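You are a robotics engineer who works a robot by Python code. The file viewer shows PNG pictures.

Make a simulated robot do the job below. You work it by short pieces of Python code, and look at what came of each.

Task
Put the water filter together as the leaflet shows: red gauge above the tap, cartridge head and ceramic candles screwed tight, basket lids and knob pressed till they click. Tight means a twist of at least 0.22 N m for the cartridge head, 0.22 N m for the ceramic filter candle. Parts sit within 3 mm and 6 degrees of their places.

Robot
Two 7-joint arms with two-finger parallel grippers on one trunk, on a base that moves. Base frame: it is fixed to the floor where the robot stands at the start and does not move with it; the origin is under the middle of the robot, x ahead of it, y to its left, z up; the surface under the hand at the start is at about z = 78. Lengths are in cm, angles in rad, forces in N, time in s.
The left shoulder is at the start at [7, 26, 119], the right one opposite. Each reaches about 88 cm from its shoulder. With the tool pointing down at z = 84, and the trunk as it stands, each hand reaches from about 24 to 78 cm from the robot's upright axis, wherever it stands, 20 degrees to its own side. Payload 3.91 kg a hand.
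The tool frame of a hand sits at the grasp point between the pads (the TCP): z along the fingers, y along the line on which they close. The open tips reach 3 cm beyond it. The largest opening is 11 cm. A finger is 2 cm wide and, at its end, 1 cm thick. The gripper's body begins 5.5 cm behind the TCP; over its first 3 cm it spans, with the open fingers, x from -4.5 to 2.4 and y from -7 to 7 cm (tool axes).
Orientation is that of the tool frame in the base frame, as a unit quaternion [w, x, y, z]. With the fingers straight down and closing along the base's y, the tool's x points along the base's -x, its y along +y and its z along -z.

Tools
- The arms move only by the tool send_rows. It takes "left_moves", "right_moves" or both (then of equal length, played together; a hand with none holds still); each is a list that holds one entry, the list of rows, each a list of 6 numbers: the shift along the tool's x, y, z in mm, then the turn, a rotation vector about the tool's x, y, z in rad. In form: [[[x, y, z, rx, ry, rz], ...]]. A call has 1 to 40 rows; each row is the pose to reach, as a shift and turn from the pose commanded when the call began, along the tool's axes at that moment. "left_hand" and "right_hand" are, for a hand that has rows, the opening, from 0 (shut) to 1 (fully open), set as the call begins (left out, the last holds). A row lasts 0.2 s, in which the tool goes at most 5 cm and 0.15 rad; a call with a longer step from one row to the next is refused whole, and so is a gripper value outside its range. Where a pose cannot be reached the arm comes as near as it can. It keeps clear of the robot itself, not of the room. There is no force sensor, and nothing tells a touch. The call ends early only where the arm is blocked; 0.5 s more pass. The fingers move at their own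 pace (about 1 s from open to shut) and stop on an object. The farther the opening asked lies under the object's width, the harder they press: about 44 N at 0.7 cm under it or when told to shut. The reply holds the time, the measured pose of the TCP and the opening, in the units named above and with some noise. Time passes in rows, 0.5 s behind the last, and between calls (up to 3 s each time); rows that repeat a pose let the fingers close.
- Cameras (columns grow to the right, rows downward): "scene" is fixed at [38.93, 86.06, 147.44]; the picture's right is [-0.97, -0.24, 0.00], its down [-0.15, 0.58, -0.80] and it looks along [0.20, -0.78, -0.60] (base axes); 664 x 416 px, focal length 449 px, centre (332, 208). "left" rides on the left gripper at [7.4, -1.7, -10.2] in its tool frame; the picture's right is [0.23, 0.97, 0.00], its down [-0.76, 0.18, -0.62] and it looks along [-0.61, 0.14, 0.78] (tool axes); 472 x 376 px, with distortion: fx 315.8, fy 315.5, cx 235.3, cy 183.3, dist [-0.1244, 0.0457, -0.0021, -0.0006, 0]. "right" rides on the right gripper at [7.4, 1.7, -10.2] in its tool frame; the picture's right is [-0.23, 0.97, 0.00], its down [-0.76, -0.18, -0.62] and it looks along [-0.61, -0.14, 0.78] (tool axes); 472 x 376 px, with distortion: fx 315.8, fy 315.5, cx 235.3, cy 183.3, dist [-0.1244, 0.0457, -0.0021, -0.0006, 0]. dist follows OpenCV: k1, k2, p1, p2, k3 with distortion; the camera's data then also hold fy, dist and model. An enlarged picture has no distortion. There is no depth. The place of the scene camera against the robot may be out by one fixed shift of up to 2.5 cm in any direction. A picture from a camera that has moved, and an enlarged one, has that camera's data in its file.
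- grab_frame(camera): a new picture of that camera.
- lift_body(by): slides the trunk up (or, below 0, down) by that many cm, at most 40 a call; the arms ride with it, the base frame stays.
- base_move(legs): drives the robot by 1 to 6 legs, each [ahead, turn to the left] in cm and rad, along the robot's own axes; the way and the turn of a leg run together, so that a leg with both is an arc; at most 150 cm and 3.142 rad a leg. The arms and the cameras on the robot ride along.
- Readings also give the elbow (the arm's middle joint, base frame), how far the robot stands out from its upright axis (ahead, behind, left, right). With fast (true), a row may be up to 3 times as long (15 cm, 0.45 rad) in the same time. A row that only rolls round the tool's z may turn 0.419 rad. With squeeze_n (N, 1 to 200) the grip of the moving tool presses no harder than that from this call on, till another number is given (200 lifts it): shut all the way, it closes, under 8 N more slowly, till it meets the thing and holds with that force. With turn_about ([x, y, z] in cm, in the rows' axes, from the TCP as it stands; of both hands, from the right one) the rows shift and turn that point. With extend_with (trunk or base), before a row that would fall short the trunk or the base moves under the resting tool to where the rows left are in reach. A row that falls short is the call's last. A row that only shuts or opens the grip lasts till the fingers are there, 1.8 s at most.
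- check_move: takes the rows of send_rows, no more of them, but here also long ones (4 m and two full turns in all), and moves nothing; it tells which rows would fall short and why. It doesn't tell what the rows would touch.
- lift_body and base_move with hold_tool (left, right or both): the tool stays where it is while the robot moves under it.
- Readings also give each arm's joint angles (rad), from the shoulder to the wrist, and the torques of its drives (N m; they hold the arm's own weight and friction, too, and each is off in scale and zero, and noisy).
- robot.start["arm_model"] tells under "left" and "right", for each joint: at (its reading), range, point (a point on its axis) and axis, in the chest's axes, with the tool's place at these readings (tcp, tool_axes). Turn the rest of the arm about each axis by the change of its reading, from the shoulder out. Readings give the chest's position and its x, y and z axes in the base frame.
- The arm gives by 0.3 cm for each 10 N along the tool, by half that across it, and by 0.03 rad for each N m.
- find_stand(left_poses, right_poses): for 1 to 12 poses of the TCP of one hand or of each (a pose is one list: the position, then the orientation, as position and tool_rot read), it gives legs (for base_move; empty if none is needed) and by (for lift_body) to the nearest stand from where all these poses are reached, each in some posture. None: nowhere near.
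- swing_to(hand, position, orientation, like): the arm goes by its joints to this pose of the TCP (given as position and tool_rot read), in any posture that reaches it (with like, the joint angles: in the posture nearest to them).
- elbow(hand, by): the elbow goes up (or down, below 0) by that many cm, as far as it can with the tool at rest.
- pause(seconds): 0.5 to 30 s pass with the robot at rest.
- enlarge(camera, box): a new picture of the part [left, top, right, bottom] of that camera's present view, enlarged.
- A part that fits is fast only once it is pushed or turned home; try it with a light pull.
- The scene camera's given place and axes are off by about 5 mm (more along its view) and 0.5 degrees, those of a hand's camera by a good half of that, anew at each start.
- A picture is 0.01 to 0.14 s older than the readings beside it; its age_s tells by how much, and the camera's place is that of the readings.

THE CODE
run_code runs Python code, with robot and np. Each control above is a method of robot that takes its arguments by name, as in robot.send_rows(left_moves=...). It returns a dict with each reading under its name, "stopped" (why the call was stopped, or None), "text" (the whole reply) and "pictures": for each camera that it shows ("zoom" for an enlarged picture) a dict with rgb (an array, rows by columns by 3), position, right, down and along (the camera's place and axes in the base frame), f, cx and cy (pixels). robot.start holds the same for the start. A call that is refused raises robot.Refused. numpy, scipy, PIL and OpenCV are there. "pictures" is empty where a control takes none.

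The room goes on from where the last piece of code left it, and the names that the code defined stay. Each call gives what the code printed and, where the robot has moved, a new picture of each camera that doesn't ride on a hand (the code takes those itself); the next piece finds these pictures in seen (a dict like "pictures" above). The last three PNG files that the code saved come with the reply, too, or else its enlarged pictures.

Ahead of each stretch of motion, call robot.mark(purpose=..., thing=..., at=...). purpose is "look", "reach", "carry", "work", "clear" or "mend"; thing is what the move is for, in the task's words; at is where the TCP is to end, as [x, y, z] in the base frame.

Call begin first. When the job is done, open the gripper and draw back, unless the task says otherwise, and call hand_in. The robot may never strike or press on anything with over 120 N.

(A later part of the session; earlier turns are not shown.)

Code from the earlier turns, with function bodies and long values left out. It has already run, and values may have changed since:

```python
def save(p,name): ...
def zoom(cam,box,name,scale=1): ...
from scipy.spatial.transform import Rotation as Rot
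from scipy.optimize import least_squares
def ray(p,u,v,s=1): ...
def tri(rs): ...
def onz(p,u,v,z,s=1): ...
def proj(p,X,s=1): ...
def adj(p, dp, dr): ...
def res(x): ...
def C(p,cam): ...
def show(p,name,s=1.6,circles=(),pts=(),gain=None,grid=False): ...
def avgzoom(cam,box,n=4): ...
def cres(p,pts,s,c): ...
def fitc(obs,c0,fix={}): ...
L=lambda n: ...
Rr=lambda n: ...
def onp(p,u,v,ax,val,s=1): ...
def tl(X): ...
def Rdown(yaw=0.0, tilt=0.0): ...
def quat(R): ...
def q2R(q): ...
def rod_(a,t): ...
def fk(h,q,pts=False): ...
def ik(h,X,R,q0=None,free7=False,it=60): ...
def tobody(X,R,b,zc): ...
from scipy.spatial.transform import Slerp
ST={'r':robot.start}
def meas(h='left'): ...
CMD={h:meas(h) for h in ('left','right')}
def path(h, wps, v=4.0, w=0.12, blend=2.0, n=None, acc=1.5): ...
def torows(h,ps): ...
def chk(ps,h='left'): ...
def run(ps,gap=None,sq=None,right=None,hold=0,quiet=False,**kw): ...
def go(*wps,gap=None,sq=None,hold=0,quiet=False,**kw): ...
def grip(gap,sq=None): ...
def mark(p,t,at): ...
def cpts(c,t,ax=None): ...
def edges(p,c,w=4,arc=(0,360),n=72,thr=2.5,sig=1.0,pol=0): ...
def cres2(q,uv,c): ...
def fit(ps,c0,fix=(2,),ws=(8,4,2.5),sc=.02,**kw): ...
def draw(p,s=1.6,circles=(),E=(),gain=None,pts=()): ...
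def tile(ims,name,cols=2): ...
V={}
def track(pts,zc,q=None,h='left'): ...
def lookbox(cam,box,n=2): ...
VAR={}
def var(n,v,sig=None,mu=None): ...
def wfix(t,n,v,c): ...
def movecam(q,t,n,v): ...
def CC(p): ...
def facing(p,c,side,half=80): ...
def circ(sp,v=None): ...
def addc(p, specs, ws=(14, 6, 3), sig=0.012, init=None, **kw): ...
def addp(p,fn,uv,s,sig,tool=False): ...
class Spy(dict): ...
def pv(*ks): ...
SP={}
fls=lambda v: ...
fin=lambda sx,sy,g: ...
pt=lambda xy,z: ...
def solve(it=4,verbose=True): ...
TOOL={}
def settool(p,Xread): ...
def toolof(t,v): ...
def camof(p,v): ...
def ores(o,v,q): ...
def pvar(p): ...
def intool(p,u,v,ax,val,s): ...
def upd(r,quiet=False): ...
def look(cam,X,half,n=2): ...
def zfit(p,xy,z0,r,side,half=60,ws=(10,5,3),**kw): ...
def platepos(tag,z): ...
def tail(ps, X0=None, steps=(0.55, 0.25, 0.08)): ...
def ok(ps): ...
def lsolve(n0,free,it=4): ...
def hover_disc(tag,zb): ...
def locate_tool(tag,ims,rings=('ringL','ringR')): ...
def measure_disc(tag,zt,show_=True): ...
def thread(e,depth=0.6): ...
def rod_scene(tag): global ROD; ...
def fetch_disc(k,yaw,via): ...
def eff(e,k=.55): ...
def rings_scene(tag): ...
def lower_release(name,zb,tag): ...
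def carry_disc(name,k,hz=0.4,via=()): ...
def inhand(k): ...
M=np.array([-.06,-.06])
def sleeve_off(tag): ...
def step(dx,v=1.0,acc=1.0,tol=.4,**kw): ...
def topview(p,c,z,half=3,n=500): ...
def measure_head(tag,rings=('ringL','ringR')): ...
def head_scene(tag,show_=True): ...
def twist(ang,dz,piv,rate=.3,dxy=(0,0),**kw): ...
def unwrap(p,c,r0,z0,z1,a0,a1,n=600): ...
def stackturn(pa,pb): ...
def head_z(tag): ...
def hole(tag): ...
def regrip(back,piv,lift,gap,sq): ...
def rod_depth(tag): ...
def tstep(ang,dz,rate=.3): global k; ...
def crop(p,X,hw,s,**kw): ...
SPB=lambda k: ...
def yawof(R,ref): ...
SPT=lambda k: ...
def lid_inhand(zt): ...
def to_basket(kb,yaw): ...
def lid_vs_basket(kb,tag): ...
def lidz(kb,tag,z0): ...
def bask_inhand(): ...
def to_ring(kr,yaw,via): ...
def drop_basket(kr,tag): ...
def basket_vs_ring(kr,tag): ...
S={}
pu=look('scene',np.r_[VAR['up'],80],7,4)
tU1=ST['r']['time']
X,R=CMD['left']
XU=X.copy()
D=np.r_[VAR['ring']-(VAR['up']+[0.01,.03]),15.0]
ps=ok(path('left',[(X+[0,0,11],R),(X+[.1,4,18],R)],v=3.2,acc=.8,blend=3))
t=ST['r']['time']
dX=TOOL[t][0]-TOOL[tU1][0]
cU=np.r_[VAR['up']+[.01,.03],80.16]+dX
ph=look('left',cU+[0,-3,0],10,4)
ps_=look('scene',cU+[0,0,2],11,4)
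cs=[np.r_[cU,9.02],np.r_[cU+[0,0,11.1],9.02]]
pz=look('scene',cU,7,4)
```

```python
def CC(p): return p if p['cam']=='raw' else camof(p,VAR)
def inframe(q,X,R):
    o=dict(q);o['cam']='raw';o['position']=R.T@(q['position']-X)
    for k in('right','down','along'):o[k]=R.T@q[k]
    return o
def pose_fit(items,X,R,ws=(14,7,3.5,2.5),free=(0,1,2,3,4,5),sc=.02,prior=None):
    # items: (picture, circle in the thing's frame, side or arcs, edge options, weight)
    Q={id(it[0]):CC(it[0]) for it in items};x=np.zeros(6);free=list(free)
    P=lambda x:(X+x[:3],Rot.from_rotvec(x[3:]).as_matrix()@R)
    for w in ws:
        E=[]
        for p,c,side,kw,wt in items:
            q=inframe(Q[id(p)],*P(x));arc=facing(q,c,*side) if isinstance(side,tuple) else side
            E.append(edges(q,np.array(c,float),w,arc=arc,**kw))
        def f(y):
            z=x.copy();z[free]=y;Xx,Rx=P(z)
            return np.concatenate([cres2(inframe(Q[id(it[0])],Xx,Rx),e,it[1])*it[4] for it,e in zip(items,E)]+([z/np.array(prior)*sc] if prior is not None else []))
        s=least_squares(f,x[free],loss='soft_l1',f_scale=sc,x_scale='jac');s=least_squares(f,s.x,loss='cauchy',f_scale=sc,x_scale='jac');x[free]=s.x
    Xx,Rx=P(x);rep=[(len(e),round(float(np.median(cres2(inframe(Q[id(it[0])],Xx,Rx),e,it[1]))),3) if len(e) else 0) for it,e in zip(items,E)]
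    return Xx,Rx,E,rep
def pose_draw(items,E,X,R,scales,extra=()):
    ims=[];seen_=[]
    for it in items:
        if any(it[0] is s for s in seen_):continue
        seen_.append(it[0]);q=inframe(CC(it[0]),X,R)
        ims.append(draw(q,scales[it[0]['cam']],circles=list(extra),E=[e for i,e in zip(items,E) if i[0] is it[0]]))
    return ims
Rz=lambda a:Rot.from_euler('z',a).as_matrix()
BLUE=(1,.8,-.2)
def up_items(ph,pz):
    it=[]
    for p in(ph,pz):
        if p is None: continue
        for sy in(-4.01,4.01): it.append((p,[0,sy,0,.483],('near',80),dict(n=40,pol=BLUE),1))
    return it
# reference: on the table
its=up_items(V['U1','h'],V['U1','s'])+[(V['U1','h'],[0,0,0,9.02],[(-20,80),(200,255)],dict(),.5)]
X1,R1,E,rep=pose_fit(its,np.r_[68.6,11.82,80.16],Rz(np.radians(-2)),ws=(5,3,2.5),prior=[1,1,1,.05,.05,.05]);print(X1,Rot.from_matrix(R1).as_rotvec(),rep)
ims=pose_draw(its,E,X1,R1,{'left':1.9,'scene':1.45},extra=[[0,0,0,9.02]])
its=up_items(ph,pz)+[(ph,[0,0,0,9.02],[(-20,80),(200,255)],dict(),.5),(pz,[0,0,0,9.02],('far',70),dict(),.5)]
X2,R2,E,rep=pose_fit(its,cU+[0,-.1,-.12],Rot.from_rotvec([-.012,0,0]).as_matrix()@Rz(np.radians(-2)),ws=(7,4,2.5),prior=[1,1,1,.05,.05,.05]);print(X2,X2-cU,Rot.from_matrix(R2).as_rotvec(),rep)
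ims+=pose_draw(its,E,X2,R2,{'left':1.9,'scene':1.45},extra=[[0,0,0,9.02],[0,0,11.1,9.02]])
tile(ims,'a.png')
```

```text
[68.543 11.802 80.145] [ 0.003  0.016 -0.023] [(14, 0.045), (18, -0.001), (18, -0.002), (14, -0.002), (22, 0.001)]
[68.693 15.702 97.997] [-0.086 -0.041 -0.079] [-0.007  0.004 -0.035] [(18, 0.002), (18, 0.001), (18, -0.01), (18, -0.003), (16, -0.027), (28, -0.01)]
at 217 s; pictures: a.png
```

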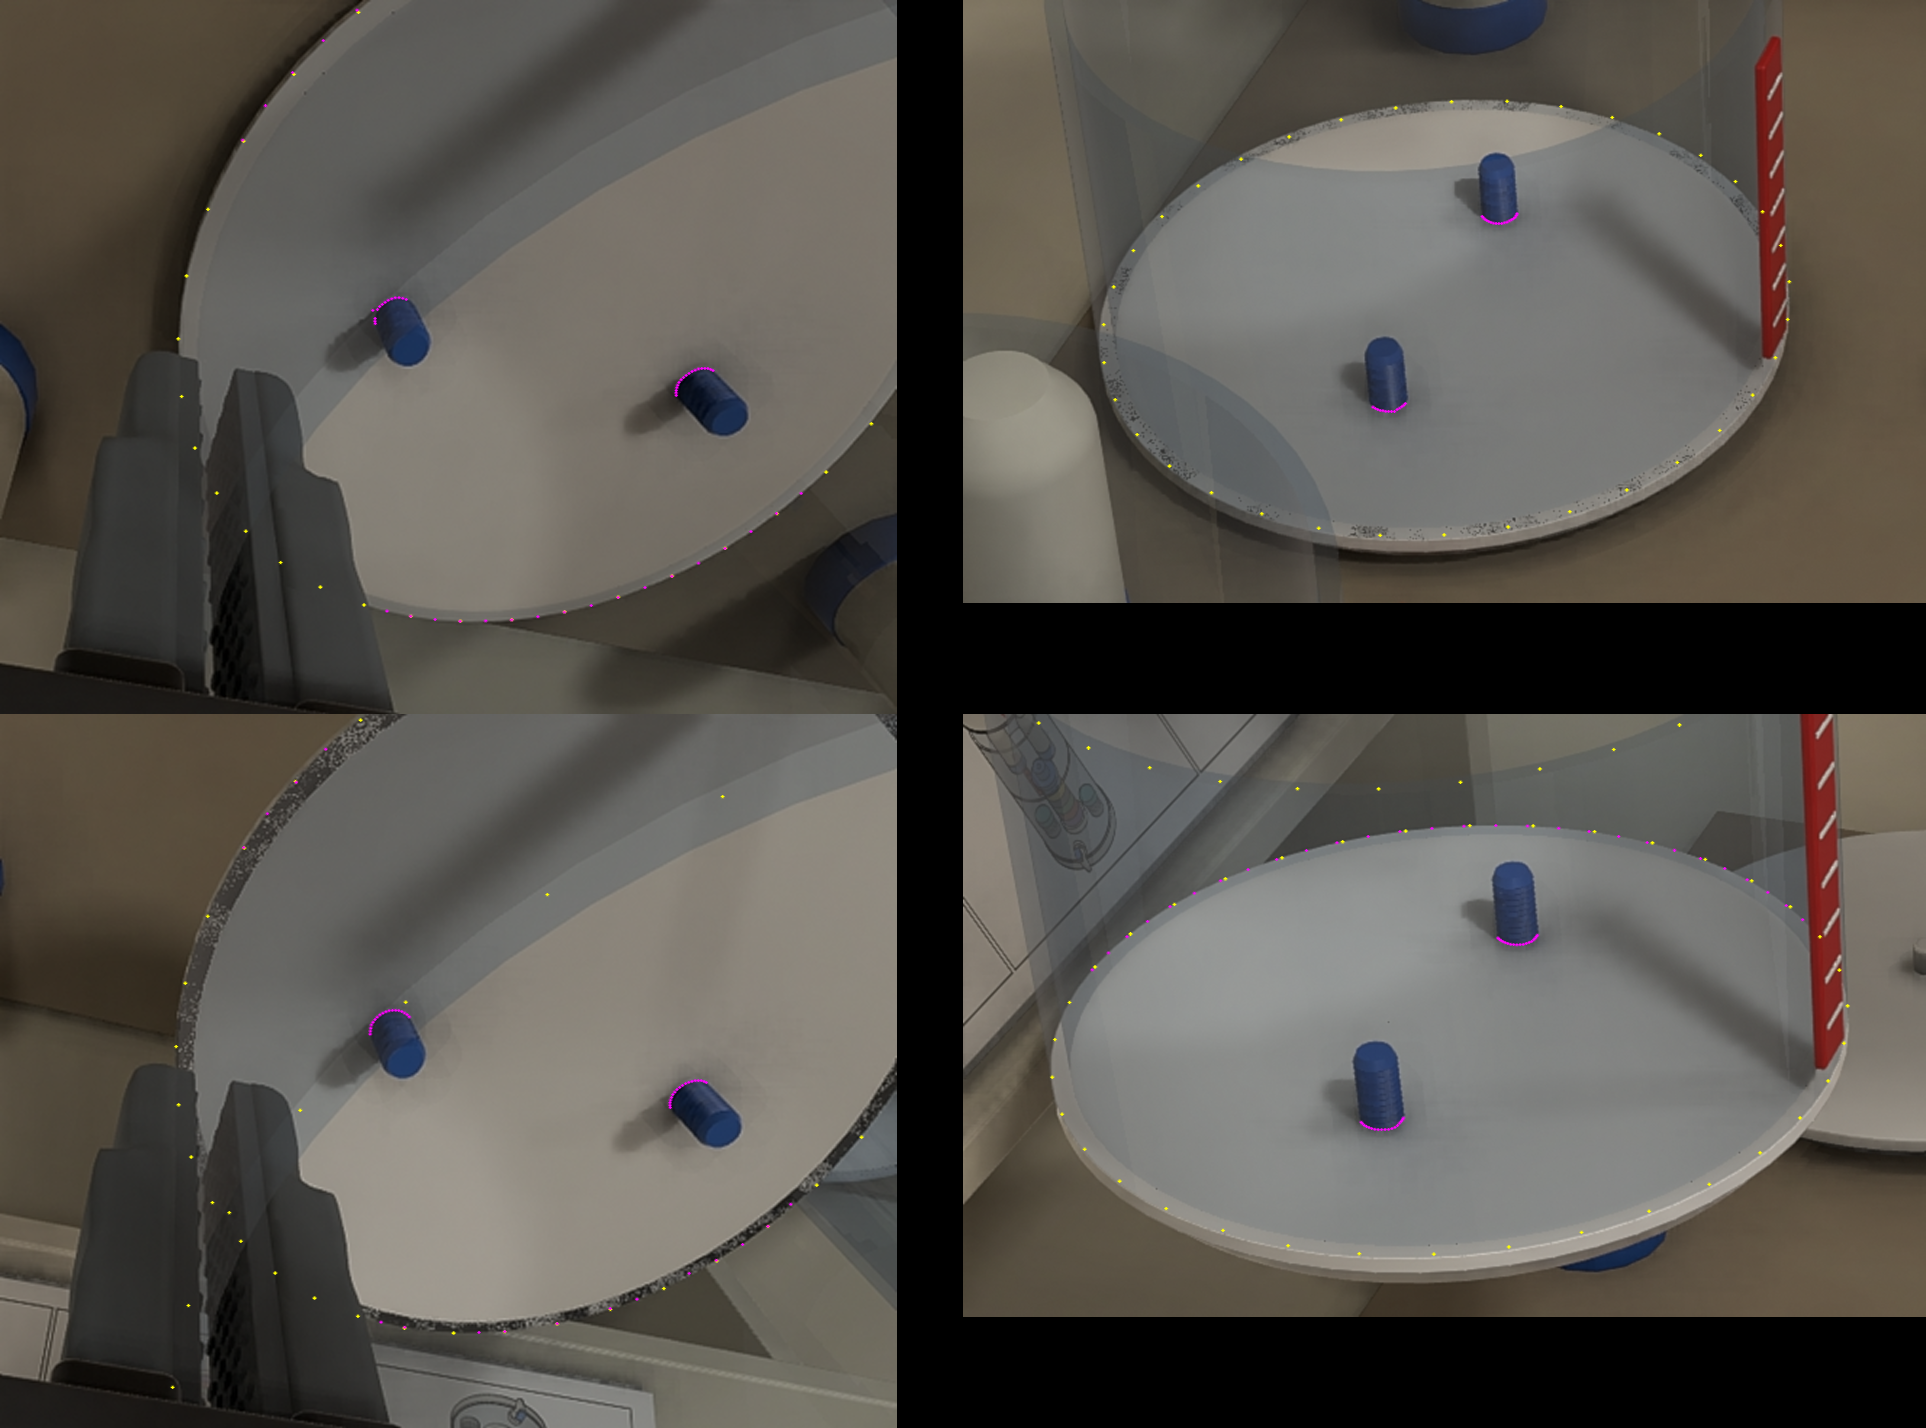

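```python
X,R=CMD['left'];Xt1,Rt1=TOOL[tU1][:2]
UB=Rt1.T@(np.r_[68.59,11.83,80.16]-Xt1)   # floor centre in the tool frame
Rn=Rot.from_rotvec([.004,0,0]).as_matrix()@R
tgt=np.r_[VAR['ring'],80.16+15+1.3]
Xh=tgt-Rt1@UB-np.r_[M,0]
print(Xh)
mark('carry','upper tank',Xh-[0,0,1.3])
ps=ok(path('left',[(Xh+[0,-1.0,1.7],Rn),(Xh,Rn)],v=3.2,acc=.7,blend=1.5))
run(ps)
def up_look(tag):
    t=ST['r']['time'];X,R=toolof(t,VAR);cU=X+R@UB
    ph=look('left',cU+[0,-3,0],10,4);pz=look('scene',cU+[0,0,-1],9.8,6);V[tag,'h']=ph;V[tag,'s']=pz
    print('upper floor centre by the tool',cU,'minus lower',cU[:2]-VAR['ring'])
    cs=[np.r_[cU,9.02],np.r_[VAR['ring'],94.74,9.0]]
    tile([draw(ph,2.6,circles=cs)],'a.png');tile([draw(pz,2.6,circles=cs)],'b.png');return cU
cU=up_look('U3')
```

```text
[ 69.079  31.13  105.915]
t 220.0 stop None L [ 69.066  31.125 105.937] read-cmd [-0.049  0.06  -0.025] cam-cmd [ 0.022 -0.069  0.069] rerr [-0.003 -0.002  0.001] gap 0.47 q [ 1.733  1.051 -2.058  1.648 -1.22   0.052  2.419] tau [16.41, -2.73, 7.36, 1.52, -0.18, -0.07, -0.26] zc 138.46
upper floor centre by the tool [69.488 39.9   96.487] minus lower [0.091 0.059]
at 220 s; pictures: scene, a.png, b.png
```

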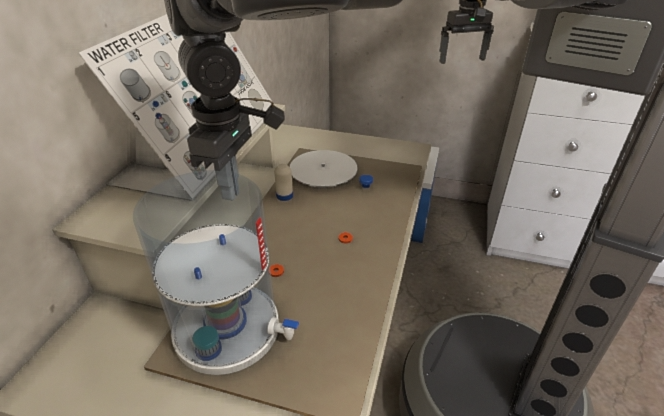

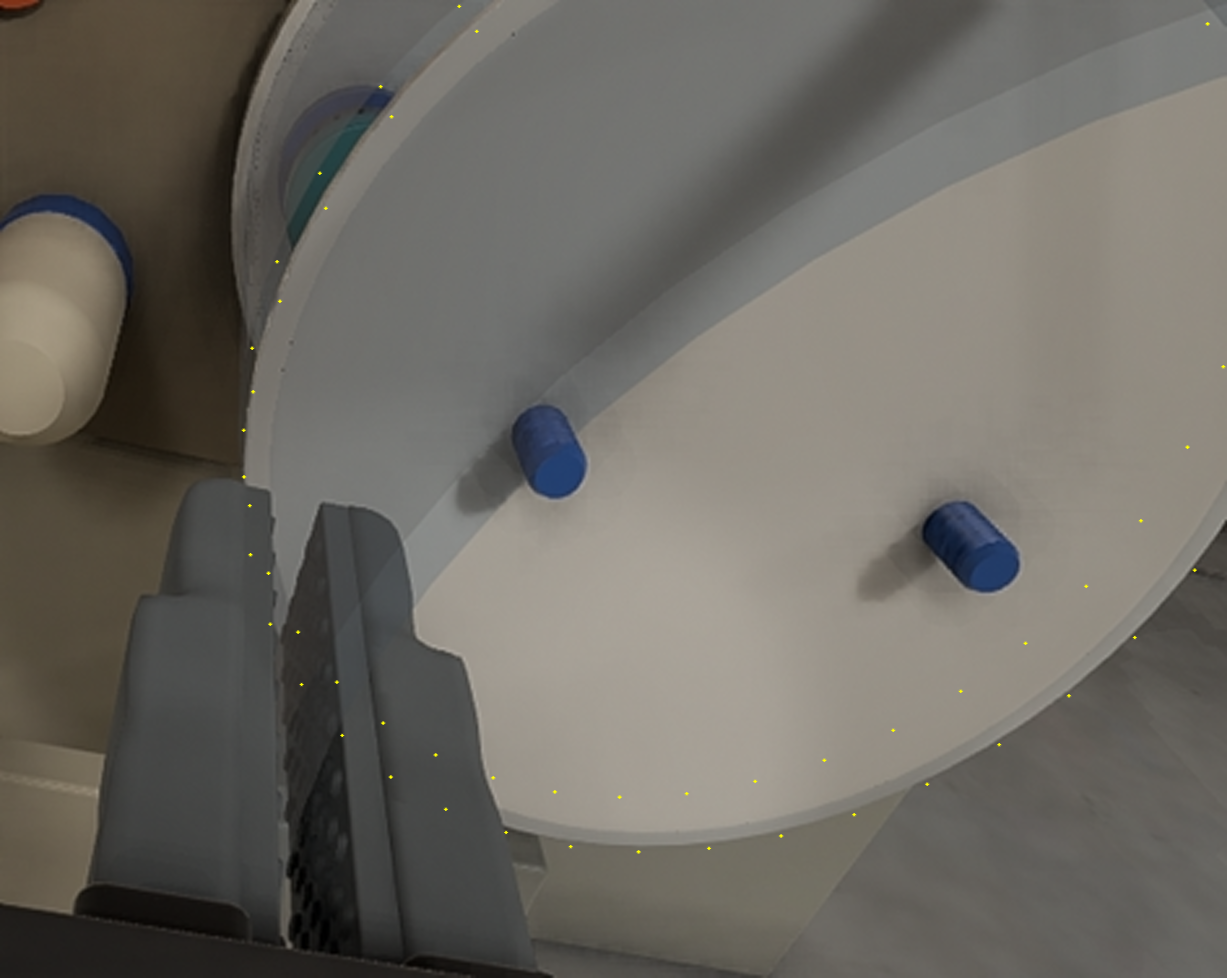

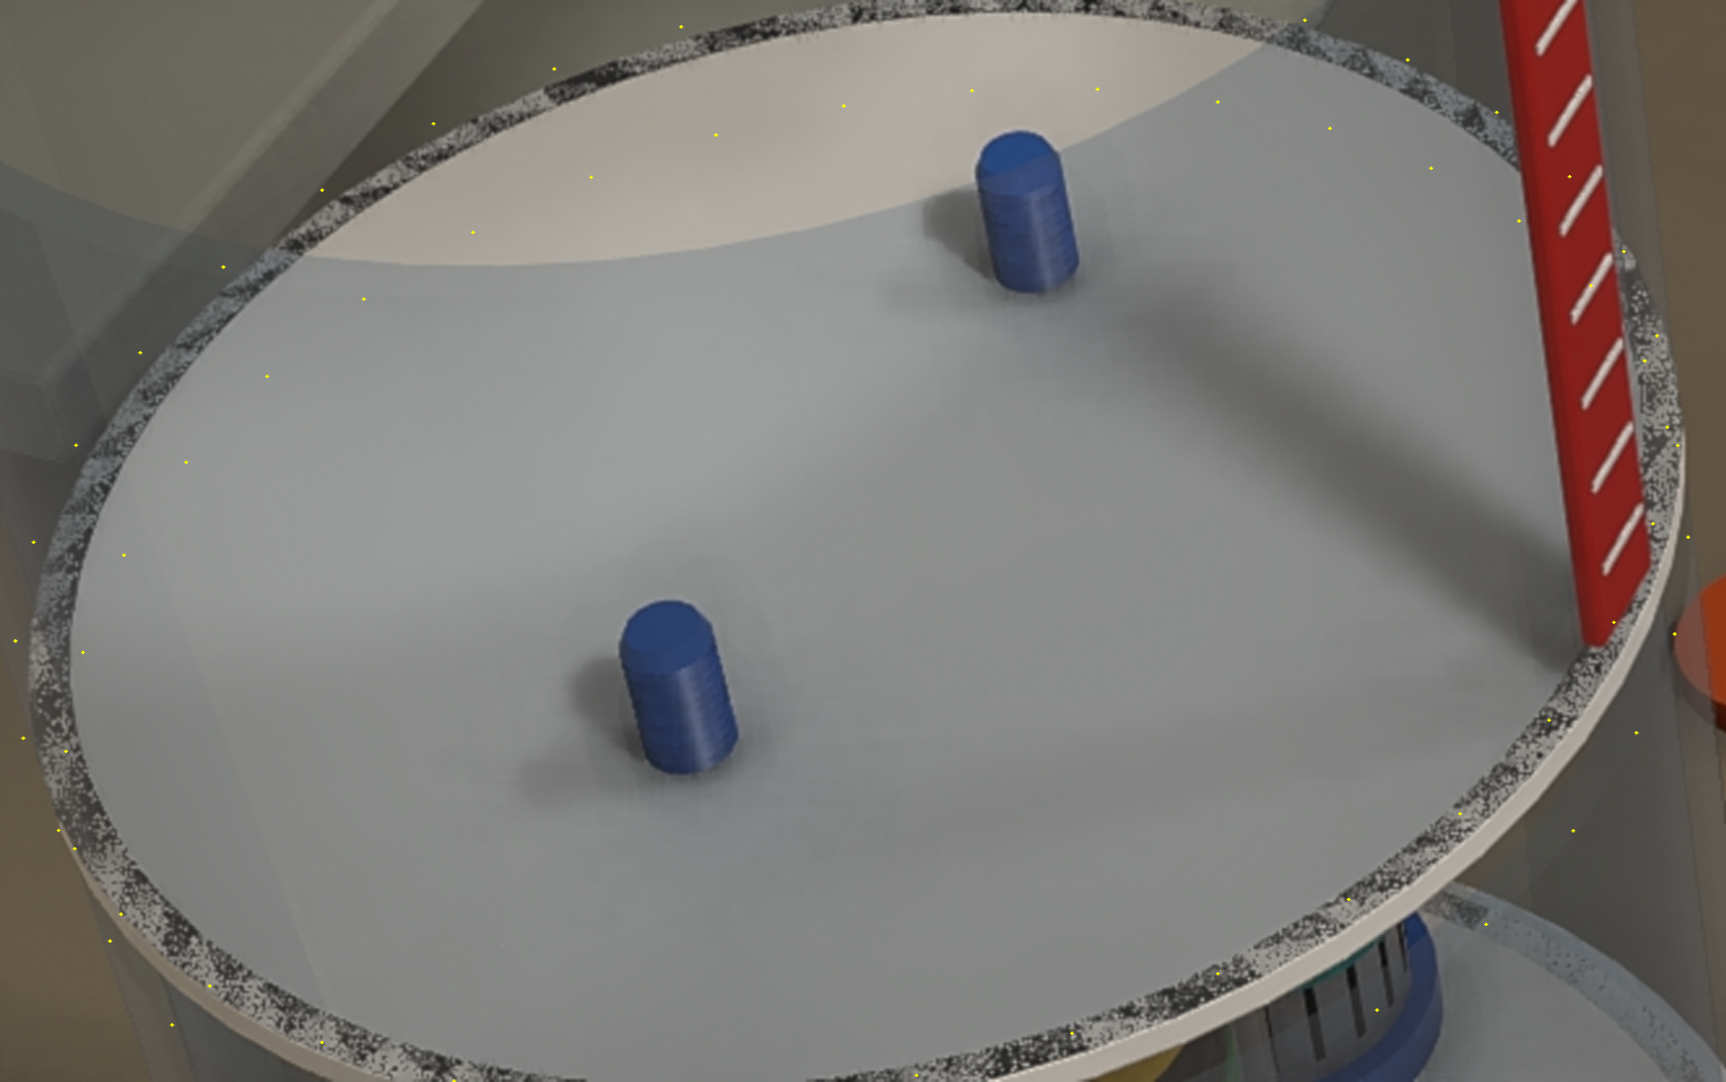

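```python
def up_fit(tag,c0,prior=(1,1,1,.006,.006,.05),show=True):
    ph,pz=V[tag,'h'],V[tag,'s']
    its=up_items(ph,pz)+[(ph,[0,0,0,9.0],[(-15,70),(215,258)],dict(),.4),(pz,[0,0,-.4,9.0],('near',60),dict(pol=-1),.4),(pz,[0,0,0,9.0],('far',80),dict(),.3)]
    X2,R2,E,rep=pose_fit(its,c0,Rz(np.radians(-2)),ws=(7,4,3),prior=prior);print(tag,X2,'minus lower',X2[:2]-VAR['ring'],Rot.from_matrix(R2).as_rotvec(),rep)
    if show: tile(pose_draw(its,E,X2,R2,{'left':1.9,'scene':1.45},extra=[[0,0,0,9.0]]),'a.png')
    return X2,R2
up_fit('U1',np.r_[68.59,11.83,80.16],show=False)
X2,R2=up_fit('U3',cU+[-.1,0,0])
ph=V['U3','h'];c=np.r_[VAR['ring'],94.74,9.0]
print(fit(ph,c,fix=(0,2,3),ws=(4,3),arc=[(215,255)],thr=1.0)[::2])
```

```text
U1 [68.508 11.828 80.136] minus lower [ -0.889 -28.012] [-0.004  0.002 -0.037] [(18, 0.004), (18, 0.001), (18, -0.04), (18, -0.071), (20, -0.022), (22, 0.014), (30, -0.002)]
U3 [69.343 39.921 96.386] minus lower [-0.053  0.081] [ 0.    -0.006 -0.033] [(18, -0.049), (18, -0.053), (18, -0.001), (18, -0.002), (20, 0.012), (14, 0.07), (23, -0.037)]
(array([69.397, 39.793, 94.74 ,  9.   ]), (4, 0.013))
at 220 s; pictures: a.png
```

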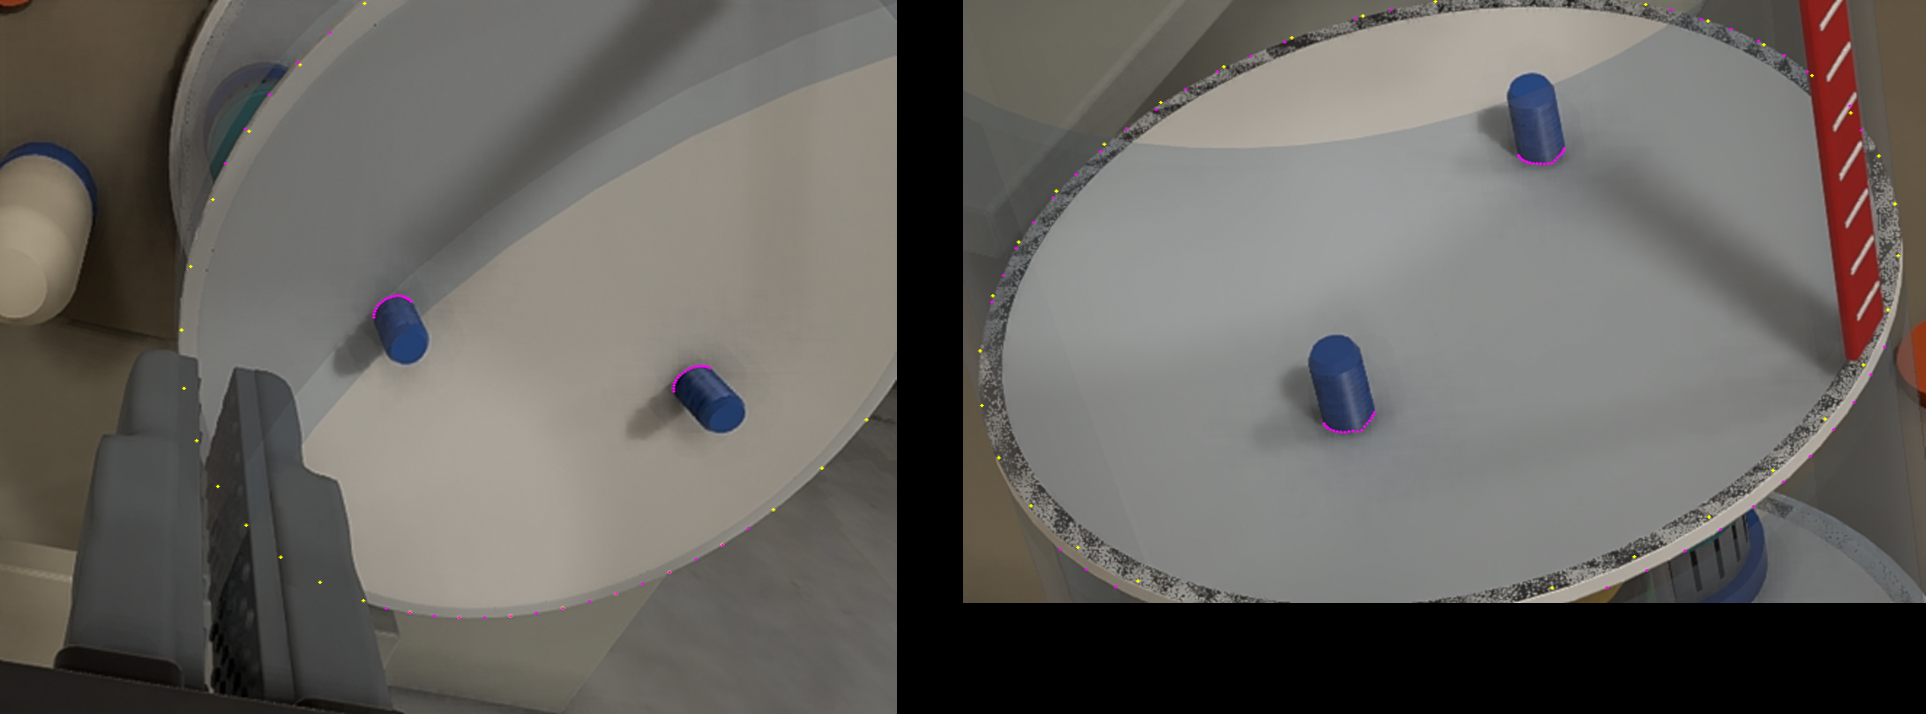

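```python
X,R=CMD['left']
run([(X+[0,-.05,-.3],R),(X+[0,-.06,-.65],R),(X+[0,-.06,-1.0],R),(X+[0,-.06,-1.25],R),(X+[0,-.06,-1.36],R)])
cU=up_look('U4')
X2,R2=up_fit('U4',cU+[-.1,0,0])
```

```text
t 221.3 stop None L [ 69.109  31.162 104.659] read-cmd [0.061 0.02  0.065] cam-cmd [-0.002  0.165  0.143] rerr [0.001 0.001 0.003] gap 0.47 q [ 1.702  1.042 -2.058  1.627 -1.197  0.044  2.412] tau [15.88, -1.6, 6.93, 0.1, 0.06, -0.18, -0.15] zc 138.47
upper floor centre by the tool [69.482 39.972 95.239] minus lower [0.086 0.131]
U4 [69.379 39.964 95.212] minus lower [-0.018  0.123] [-0.     0.002 -0.033] [(18, 0.0), (18, 0.002), (18, -0.003), (17, -0.026), (20, -0.036), (13, 0.054), (23, 0.009)]
at 221 s; pictures: scene, b.png, a.png
```

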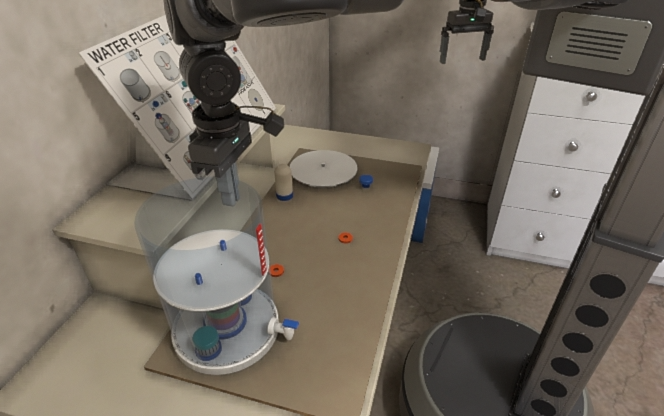

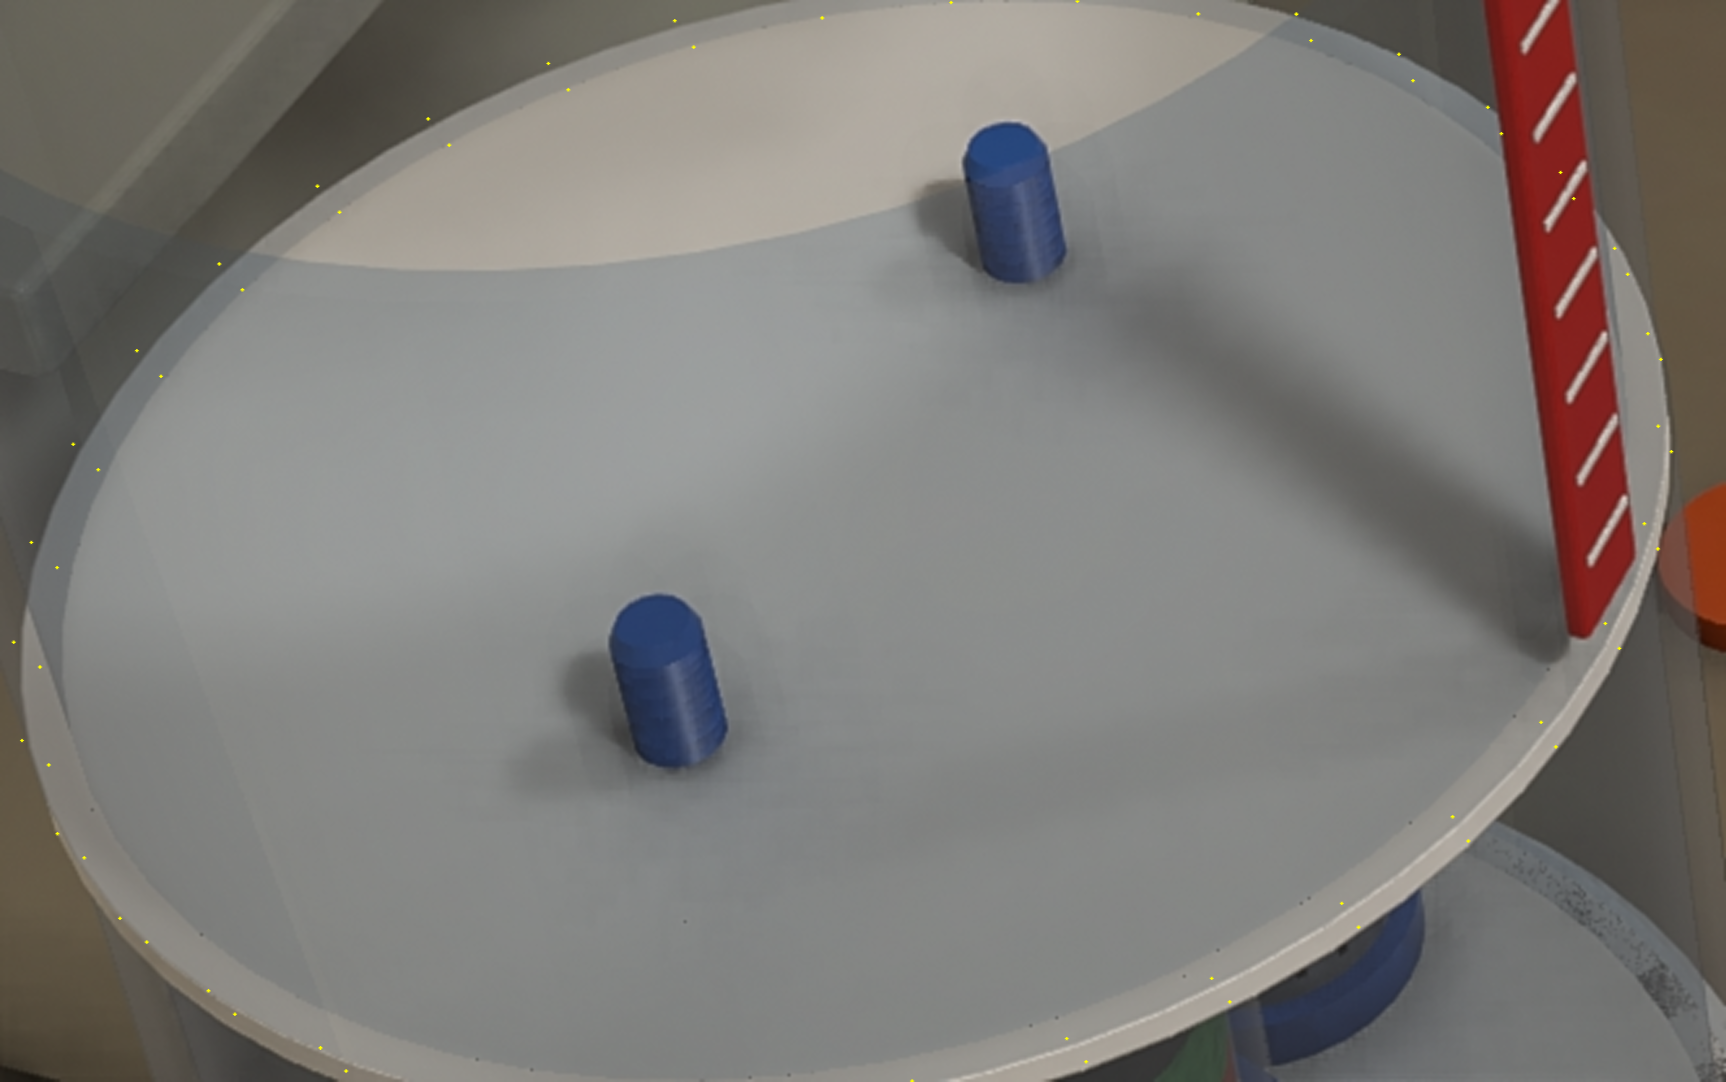

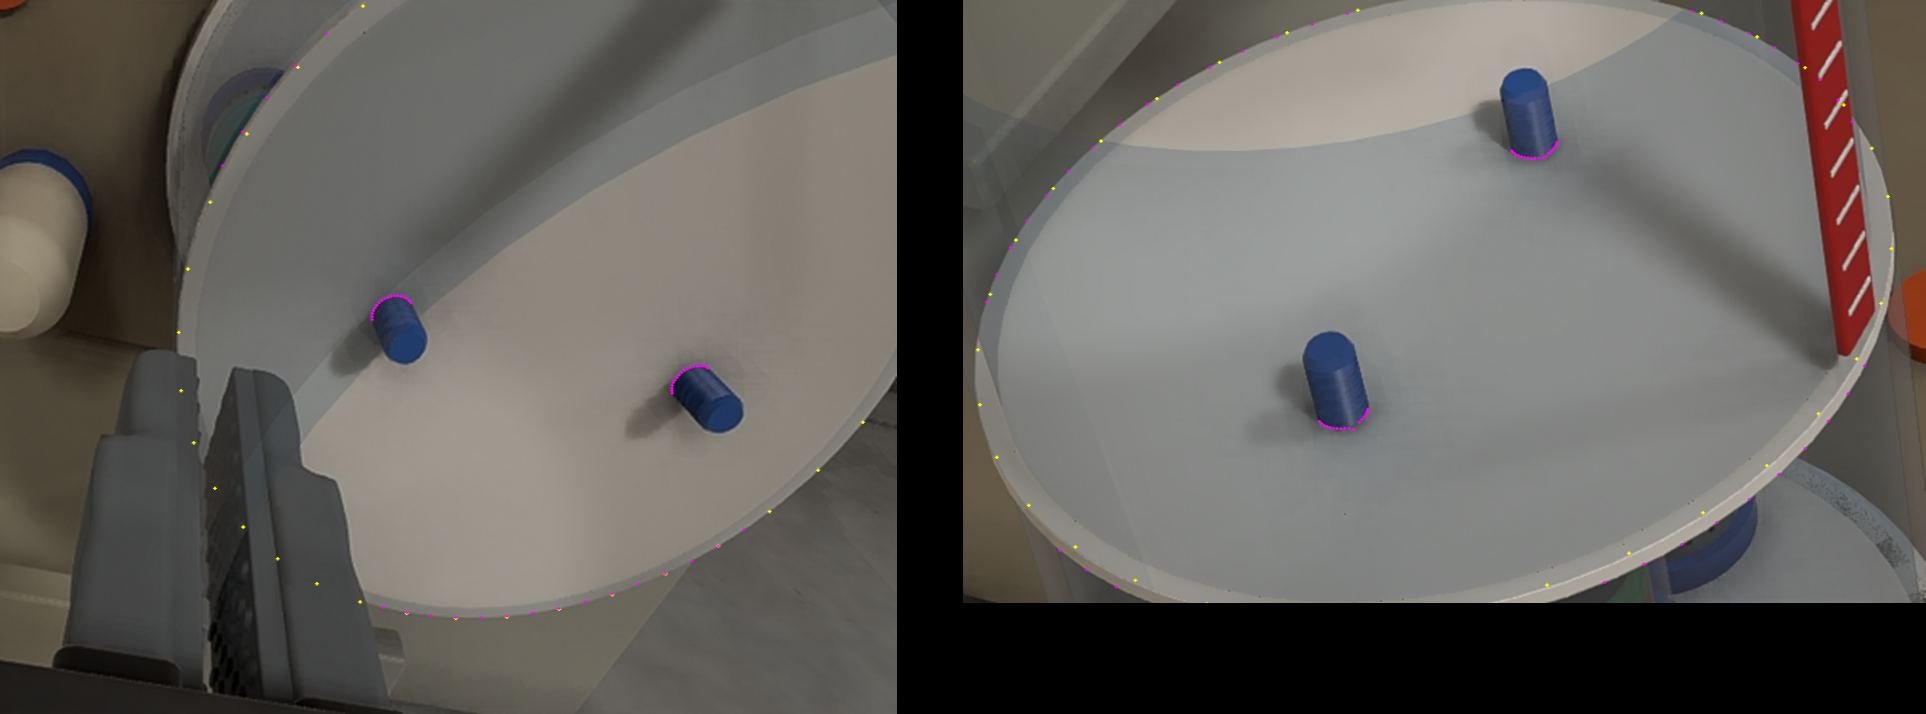

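```python
X,R=CMD['left']
run([(X+[0,-.08,-.08],R)])
mark('clear','upper tank',X+[0,0,6])
grip(4.4)
cU=up_look('U5')
X2,R2=up_fit('U5',X2)
pv('wash1','wash2','cand1','cand2');print(SP.keys());print(SP.get('wash1'),SP.get('cand1'))
```

```text
t 221.7 stop None L [ 69.221  31.035 104.65 ] read-cmd [0.141 0.04  0.175] cam-cmd [0.142 0.051 0.175] rerr [0.003 0.001 0.   ] gap 0.47 q [ 1.702  1.037 -2.058  1.625 -1.197  0.044  2.414] tau [15.28, -1.95, 6.95, 0.33, 0.06, -0.11, -0.1] zc 138.47
t 222.8 stop None L [ 69.215  31.039 104.549] read-cmd [ 0.151  0.02  -0.035] cam-cmd [0.12  0.078 0.183] rerr [-0. -0. -0.] gap 4.36 q [ 1.696  1.037 -2.058  1.621 -1.194  0.044  2.412] tau [16.23, -1.17, 6.72, -0.37, 0.06, 0.05, -0.08] zc 138.46
upper floor centre by the tool [69.633 39.835 95.119] minus lower [ 0.236 -0.006]
U5 [69.46  39.852 95.198] minus lower [0.063 0.011] [ 0.002  0.002 -0.035] [(18, -0.04), (18, -0.034), (18, 0.003), (16, 0.001), (19, 0.01), (13, 0.08), (23, -0.013)]
wash1 [65.69, 23.754] +- [0.02, 0.022]
wash2 [53.997, 10.079] +- [0.022, 0.036]
cand1 [73.8698, 25.8337] +- [0.047, 0.05]
cand2 [72.8442, -2.5335] +- [0.045, 0.061]
dict_keys(['purple', 'red', 'green', 'black', 'yellow', 'blue', 'wash1', 'wash2', 'ring', 'ringL', 'ringR', 'rodbase', 'rodtop', 'head', 'tl1', 'tl2', 'bask1', 'bask2'])
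[(('wash1', 'z_wash', 'r_whole'), 'all'), (('wash1', 'z_wash', 'r_wash'), 'far')] None
at 223 s; pictures: scene, b.png, a.png
```

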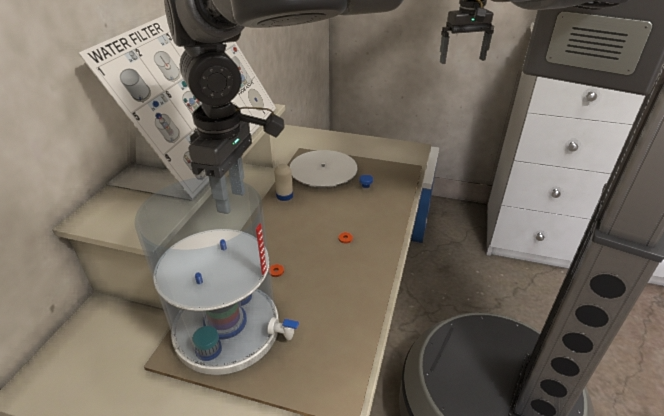

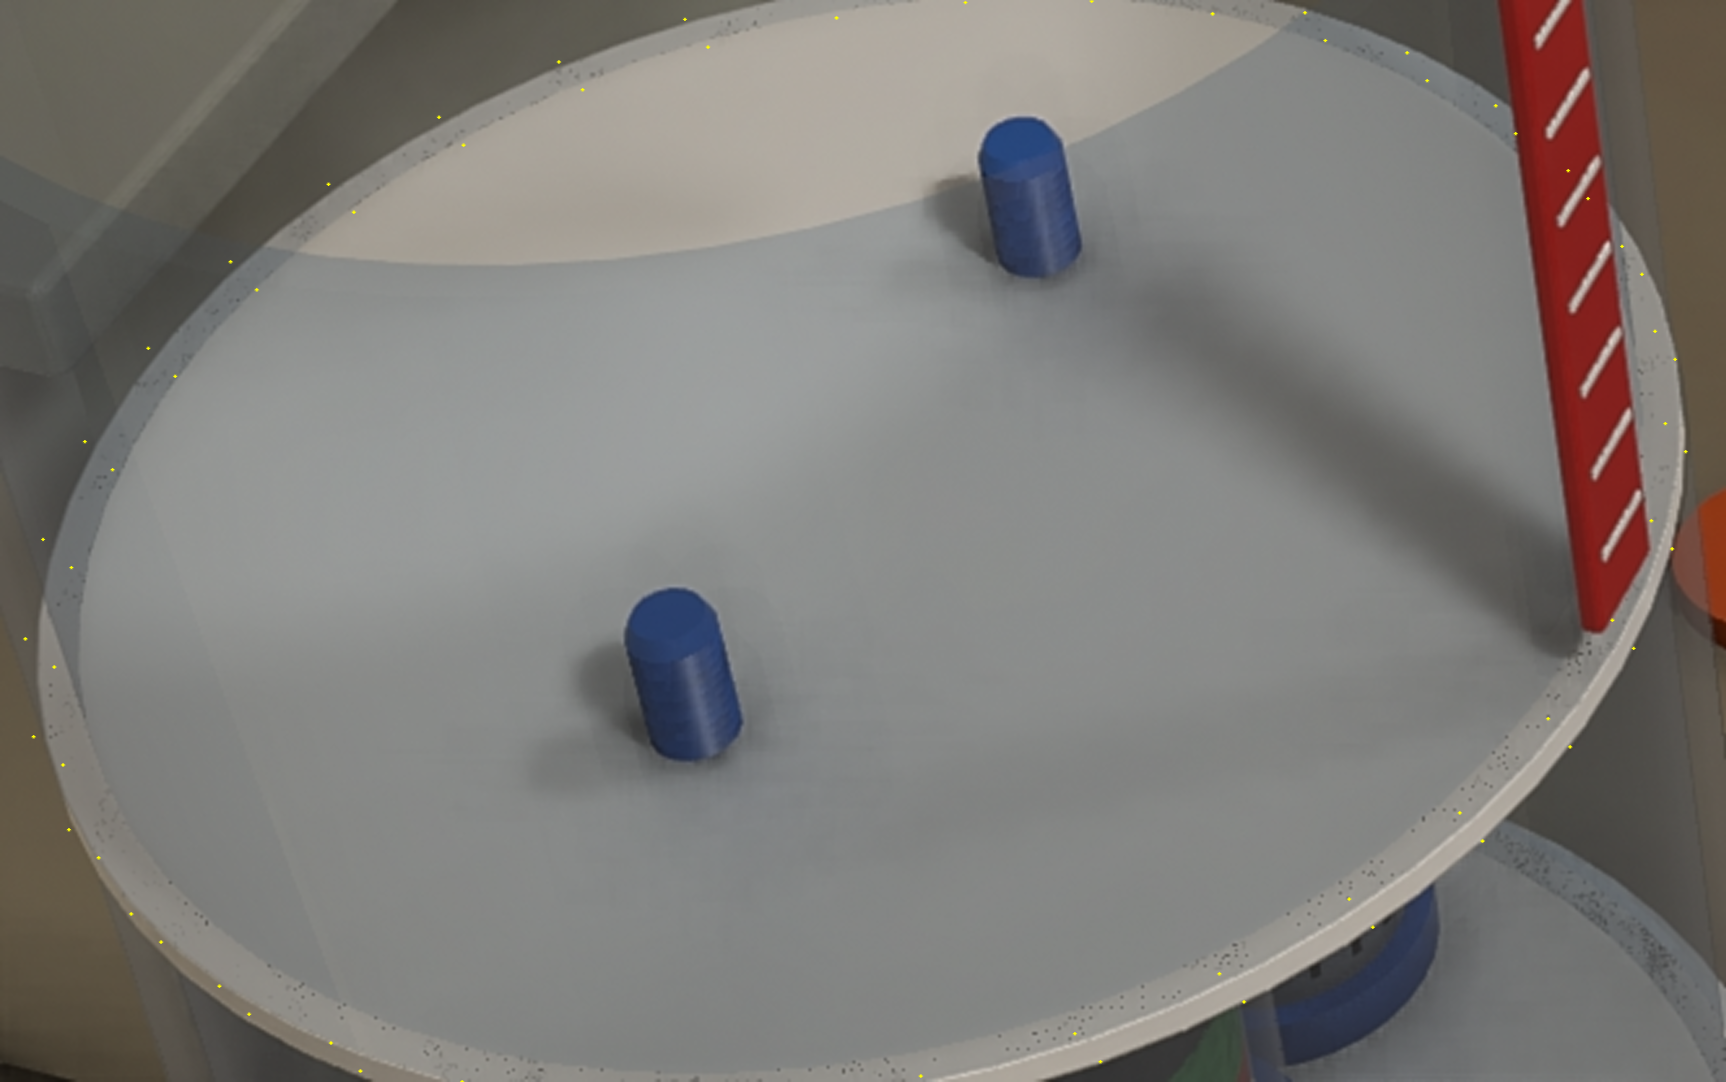

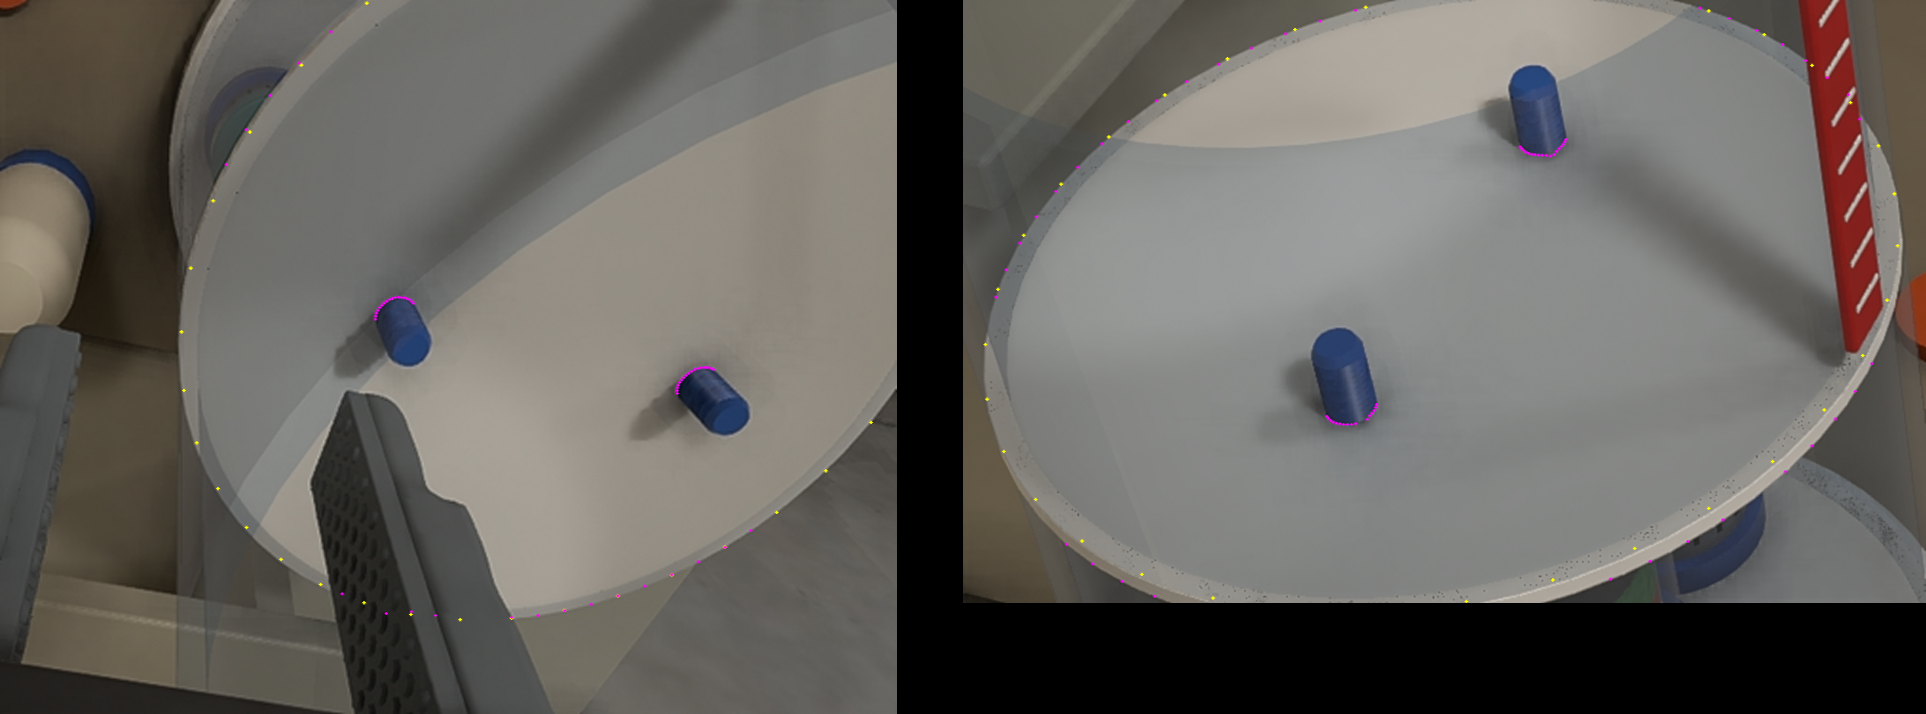

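```python
UC=X2[:2].copy();ZF=95.17;ZR=106.27;AU=np.radians(88.0)
def boxpts(x,y,z,d=.5):
    g=[np.linspace(a,b,max(2,int((b-a)/d)+1)) for a,b in(x,y,z)];P=np.stack(np.meshgrid(*g,indexing='ij'),-1).reshape(-1,3)
    on=np.zeros(len(P),bool)
    for i,(a,b) in enumerate((x,y,z)):on|=np.isclose(P[:,i],a)|np.isclose(P[:,i],b)
    return P[on]
def gpts(gap):
    h=gap/2;P=[boxpts((-2.3,2.3),(-5.45,5.45),(-9.5,-5.3)),boxpts((-4.5,-2.3),(-1.4,1.4),(-9,-5.6)),boxpts((6.3,9.7),(-3,-.5),(-13,-9.3))]
    for s in(1,-1):
        for b in(boxpts((-1.1,1.1),(h,h+1.0),(1,3),.3),boxpts((-1.1,1.1),(h,h+1.5),(-4.2,1),.3),boxpts((-1.3,1.3),(h,h+1.7),(-5.3,-4.2),.3)):P.append(b*[1,s,1])
    a=np.linspace(0,2*np.pi,40);P+= [np.stack([4.6*np.cos(a),4.6*np.sin(a),0*a+z],1) for z in np.arange(-26,-11,1.)]
    return np.vstack(P)
def d_tube(P,c,r0,r1,z0,z1):
    r=np.hypot(P[:,0]-c[0],P[:,1]-c[1]);dr=np.maximum(r0-r,r-r1);dz=np.maximum(z0-P[:,2],P[:,2]-z1)
    return np.where((dr<0)&(dz<0),np.maximum(dr,dz),np.hypot(np.maximum(dr,0),np.maximum(dz,0))).min()
OBST={'tank':lambda P:d_tube(P,UC,8.6,9.05,79,ZR),'cand1':lambda P:d_tube(P,VAR['cand1'],-1,2.05,79,87.9),'cand2':lambda P:d_tube(P,VAR['cand2'],-1,2.05,79,87.9),
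      'shelf':lambda P:(np.hypot(np.maximum(83-P[:,0],0),0)).min()}
def clear(ps,gap,extra=None,skip=()):
    G=gpts(gap) if extra is None else np.vstack([gpts(gap),extra]);ps=[CMD['left']]+list(ps);out={}
    for i,((Xa,Ra),(Xb,Rb)) in enumerate(zip(ps,ps[1:])):
        sl=Slerp([0,1],Rot.from_matrix([Ra,Rb]))
        for s in(.25,.5,.75,1):
            P=Xa+(Xb-Xa)*s+G@sl(s).as_matrix().T
            for k,f in OBST.items():
                if k in skip:continue
                d=f(P)
                if k not in out or d<out[k][0]:out[k]=(round(float(d),2),i)
    print('clearance',out);return out
WOFF=.35;YW=-.3;Rw=Rdown(YW)
W1=np.r_[VAR['wash1']-M,81.98]-Rw@[WOFF,0,0]
X,R=CMD['left']
ps=path('left',[(X+[0,0,7.2],R),(np.r_[W1[:2]+[-.3,-1.2],111.5],Rw),(W1+[0,-.3,8],Rw),(W1,Rw)],v=4.5,w=.14,blend=1.5)
ps=tail(ps)
for p in ps: print(p[0].round(1),round(yawof(p[1],-1),2))
clear(ps,4.4);ok(ps);print(W1)
```

```text
[ 69.1  31.  105.3] -0.03
[ 69.1  31.  107.5] -0.03
[ 69.   30.8 111. ] -0.04
[ 67.8  27.6 111.6] -0.14
[ 66.3  23.7 111.5] -0.26
[ 65.8  22.6 108.6] -0.3
[ 65.9  22.8 104.5] -0.3
[ 65.9  23.  100.3] -0.3
[66.  23.2 96.1] -0.3
[66.1 23.3 92. ] -0.3
[66.1 23.5 87.8] -0.3
[66.1 23.6 84.5] -0.3
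[66.1 23.7 82.9] -0.3
[66.1 23.7 82.3] -0.3
[66.1 23.7 82.1] -0.3
[66.1 23.7 82. ] -0.3
clearance {'tank': (1.76, 2), 'cand1': (1.68, 14), 'cand2': (19.19, 12), 'shelf': (9.33, 1)}
[66.085 23.71  81.98 ]
at 223 s; pictures: scene
```

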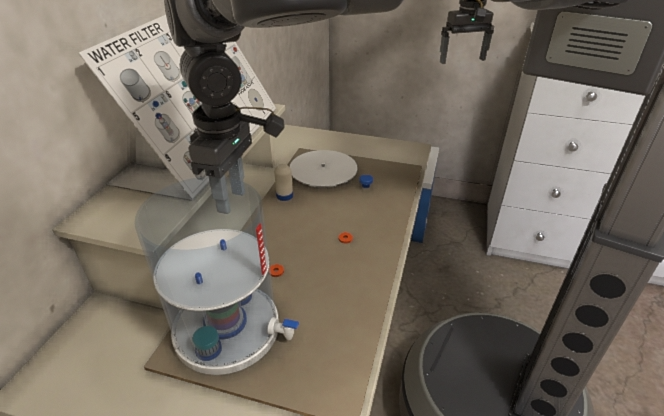

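```python
mark('reach','washer',W1)
run(ps,gap=4.4,sq=20)
def wash_fit(tag,c0,show=True,ws=(14,6,3),hole=True):
    ph=look('left',c0,2.6,4);V[tag,'h']=ph
    rw,rh=float(VAR['r_wash'][0]),float(VAR['r_whole'][0]);OR=(1.2,-.4,-.8)
    its=[(ph,[0,0,0,rh],('all',),dict(n=48),1),(ph,[0,0,0,rw],('far',38),dict(n=72),1)]
    Xw,_,E,rep=pose_fit(its,c0,np.eye(3),ws=ws,free=(0,1))
    t=ST['r']['time'];X,R=toolof(t,VAR);print(tag,'washer',Xw,'in tool',R.T@(Xw-X),rep)
    if show: tile(pose_draw(its,E,Xw,np.eye(3),{'left':2.2},extra=[[0,0,0,rw]]),'a.png')
    return Xw
Xw=wash_fit('W1a',np.r_[VAR['wash1'],VAR['z_wash']])
```

```text
t 226.2 stop None L [65.909 23.669 82.062] read-cmd [-0.175 -0.03   0.   ] cam-cmd [-0.176 -0.052  0.163] rerr [ 0.002 -0.002  0.002] gap 4.36 q [ 1.206  0.717 -2.142  1.306 -0.723 -0.077  2.21 ] tau [16.33, 3.29, 4.08, 0.39, 0.24, 0.06, -0.15] zc 138.69
W1a washer [65.721 23.719 79.554] in tool [ 0.198 -0.013  2.507] [(48, 0.01), (16, 0.002)]
at 226 s; pictures: scene, a.png
```

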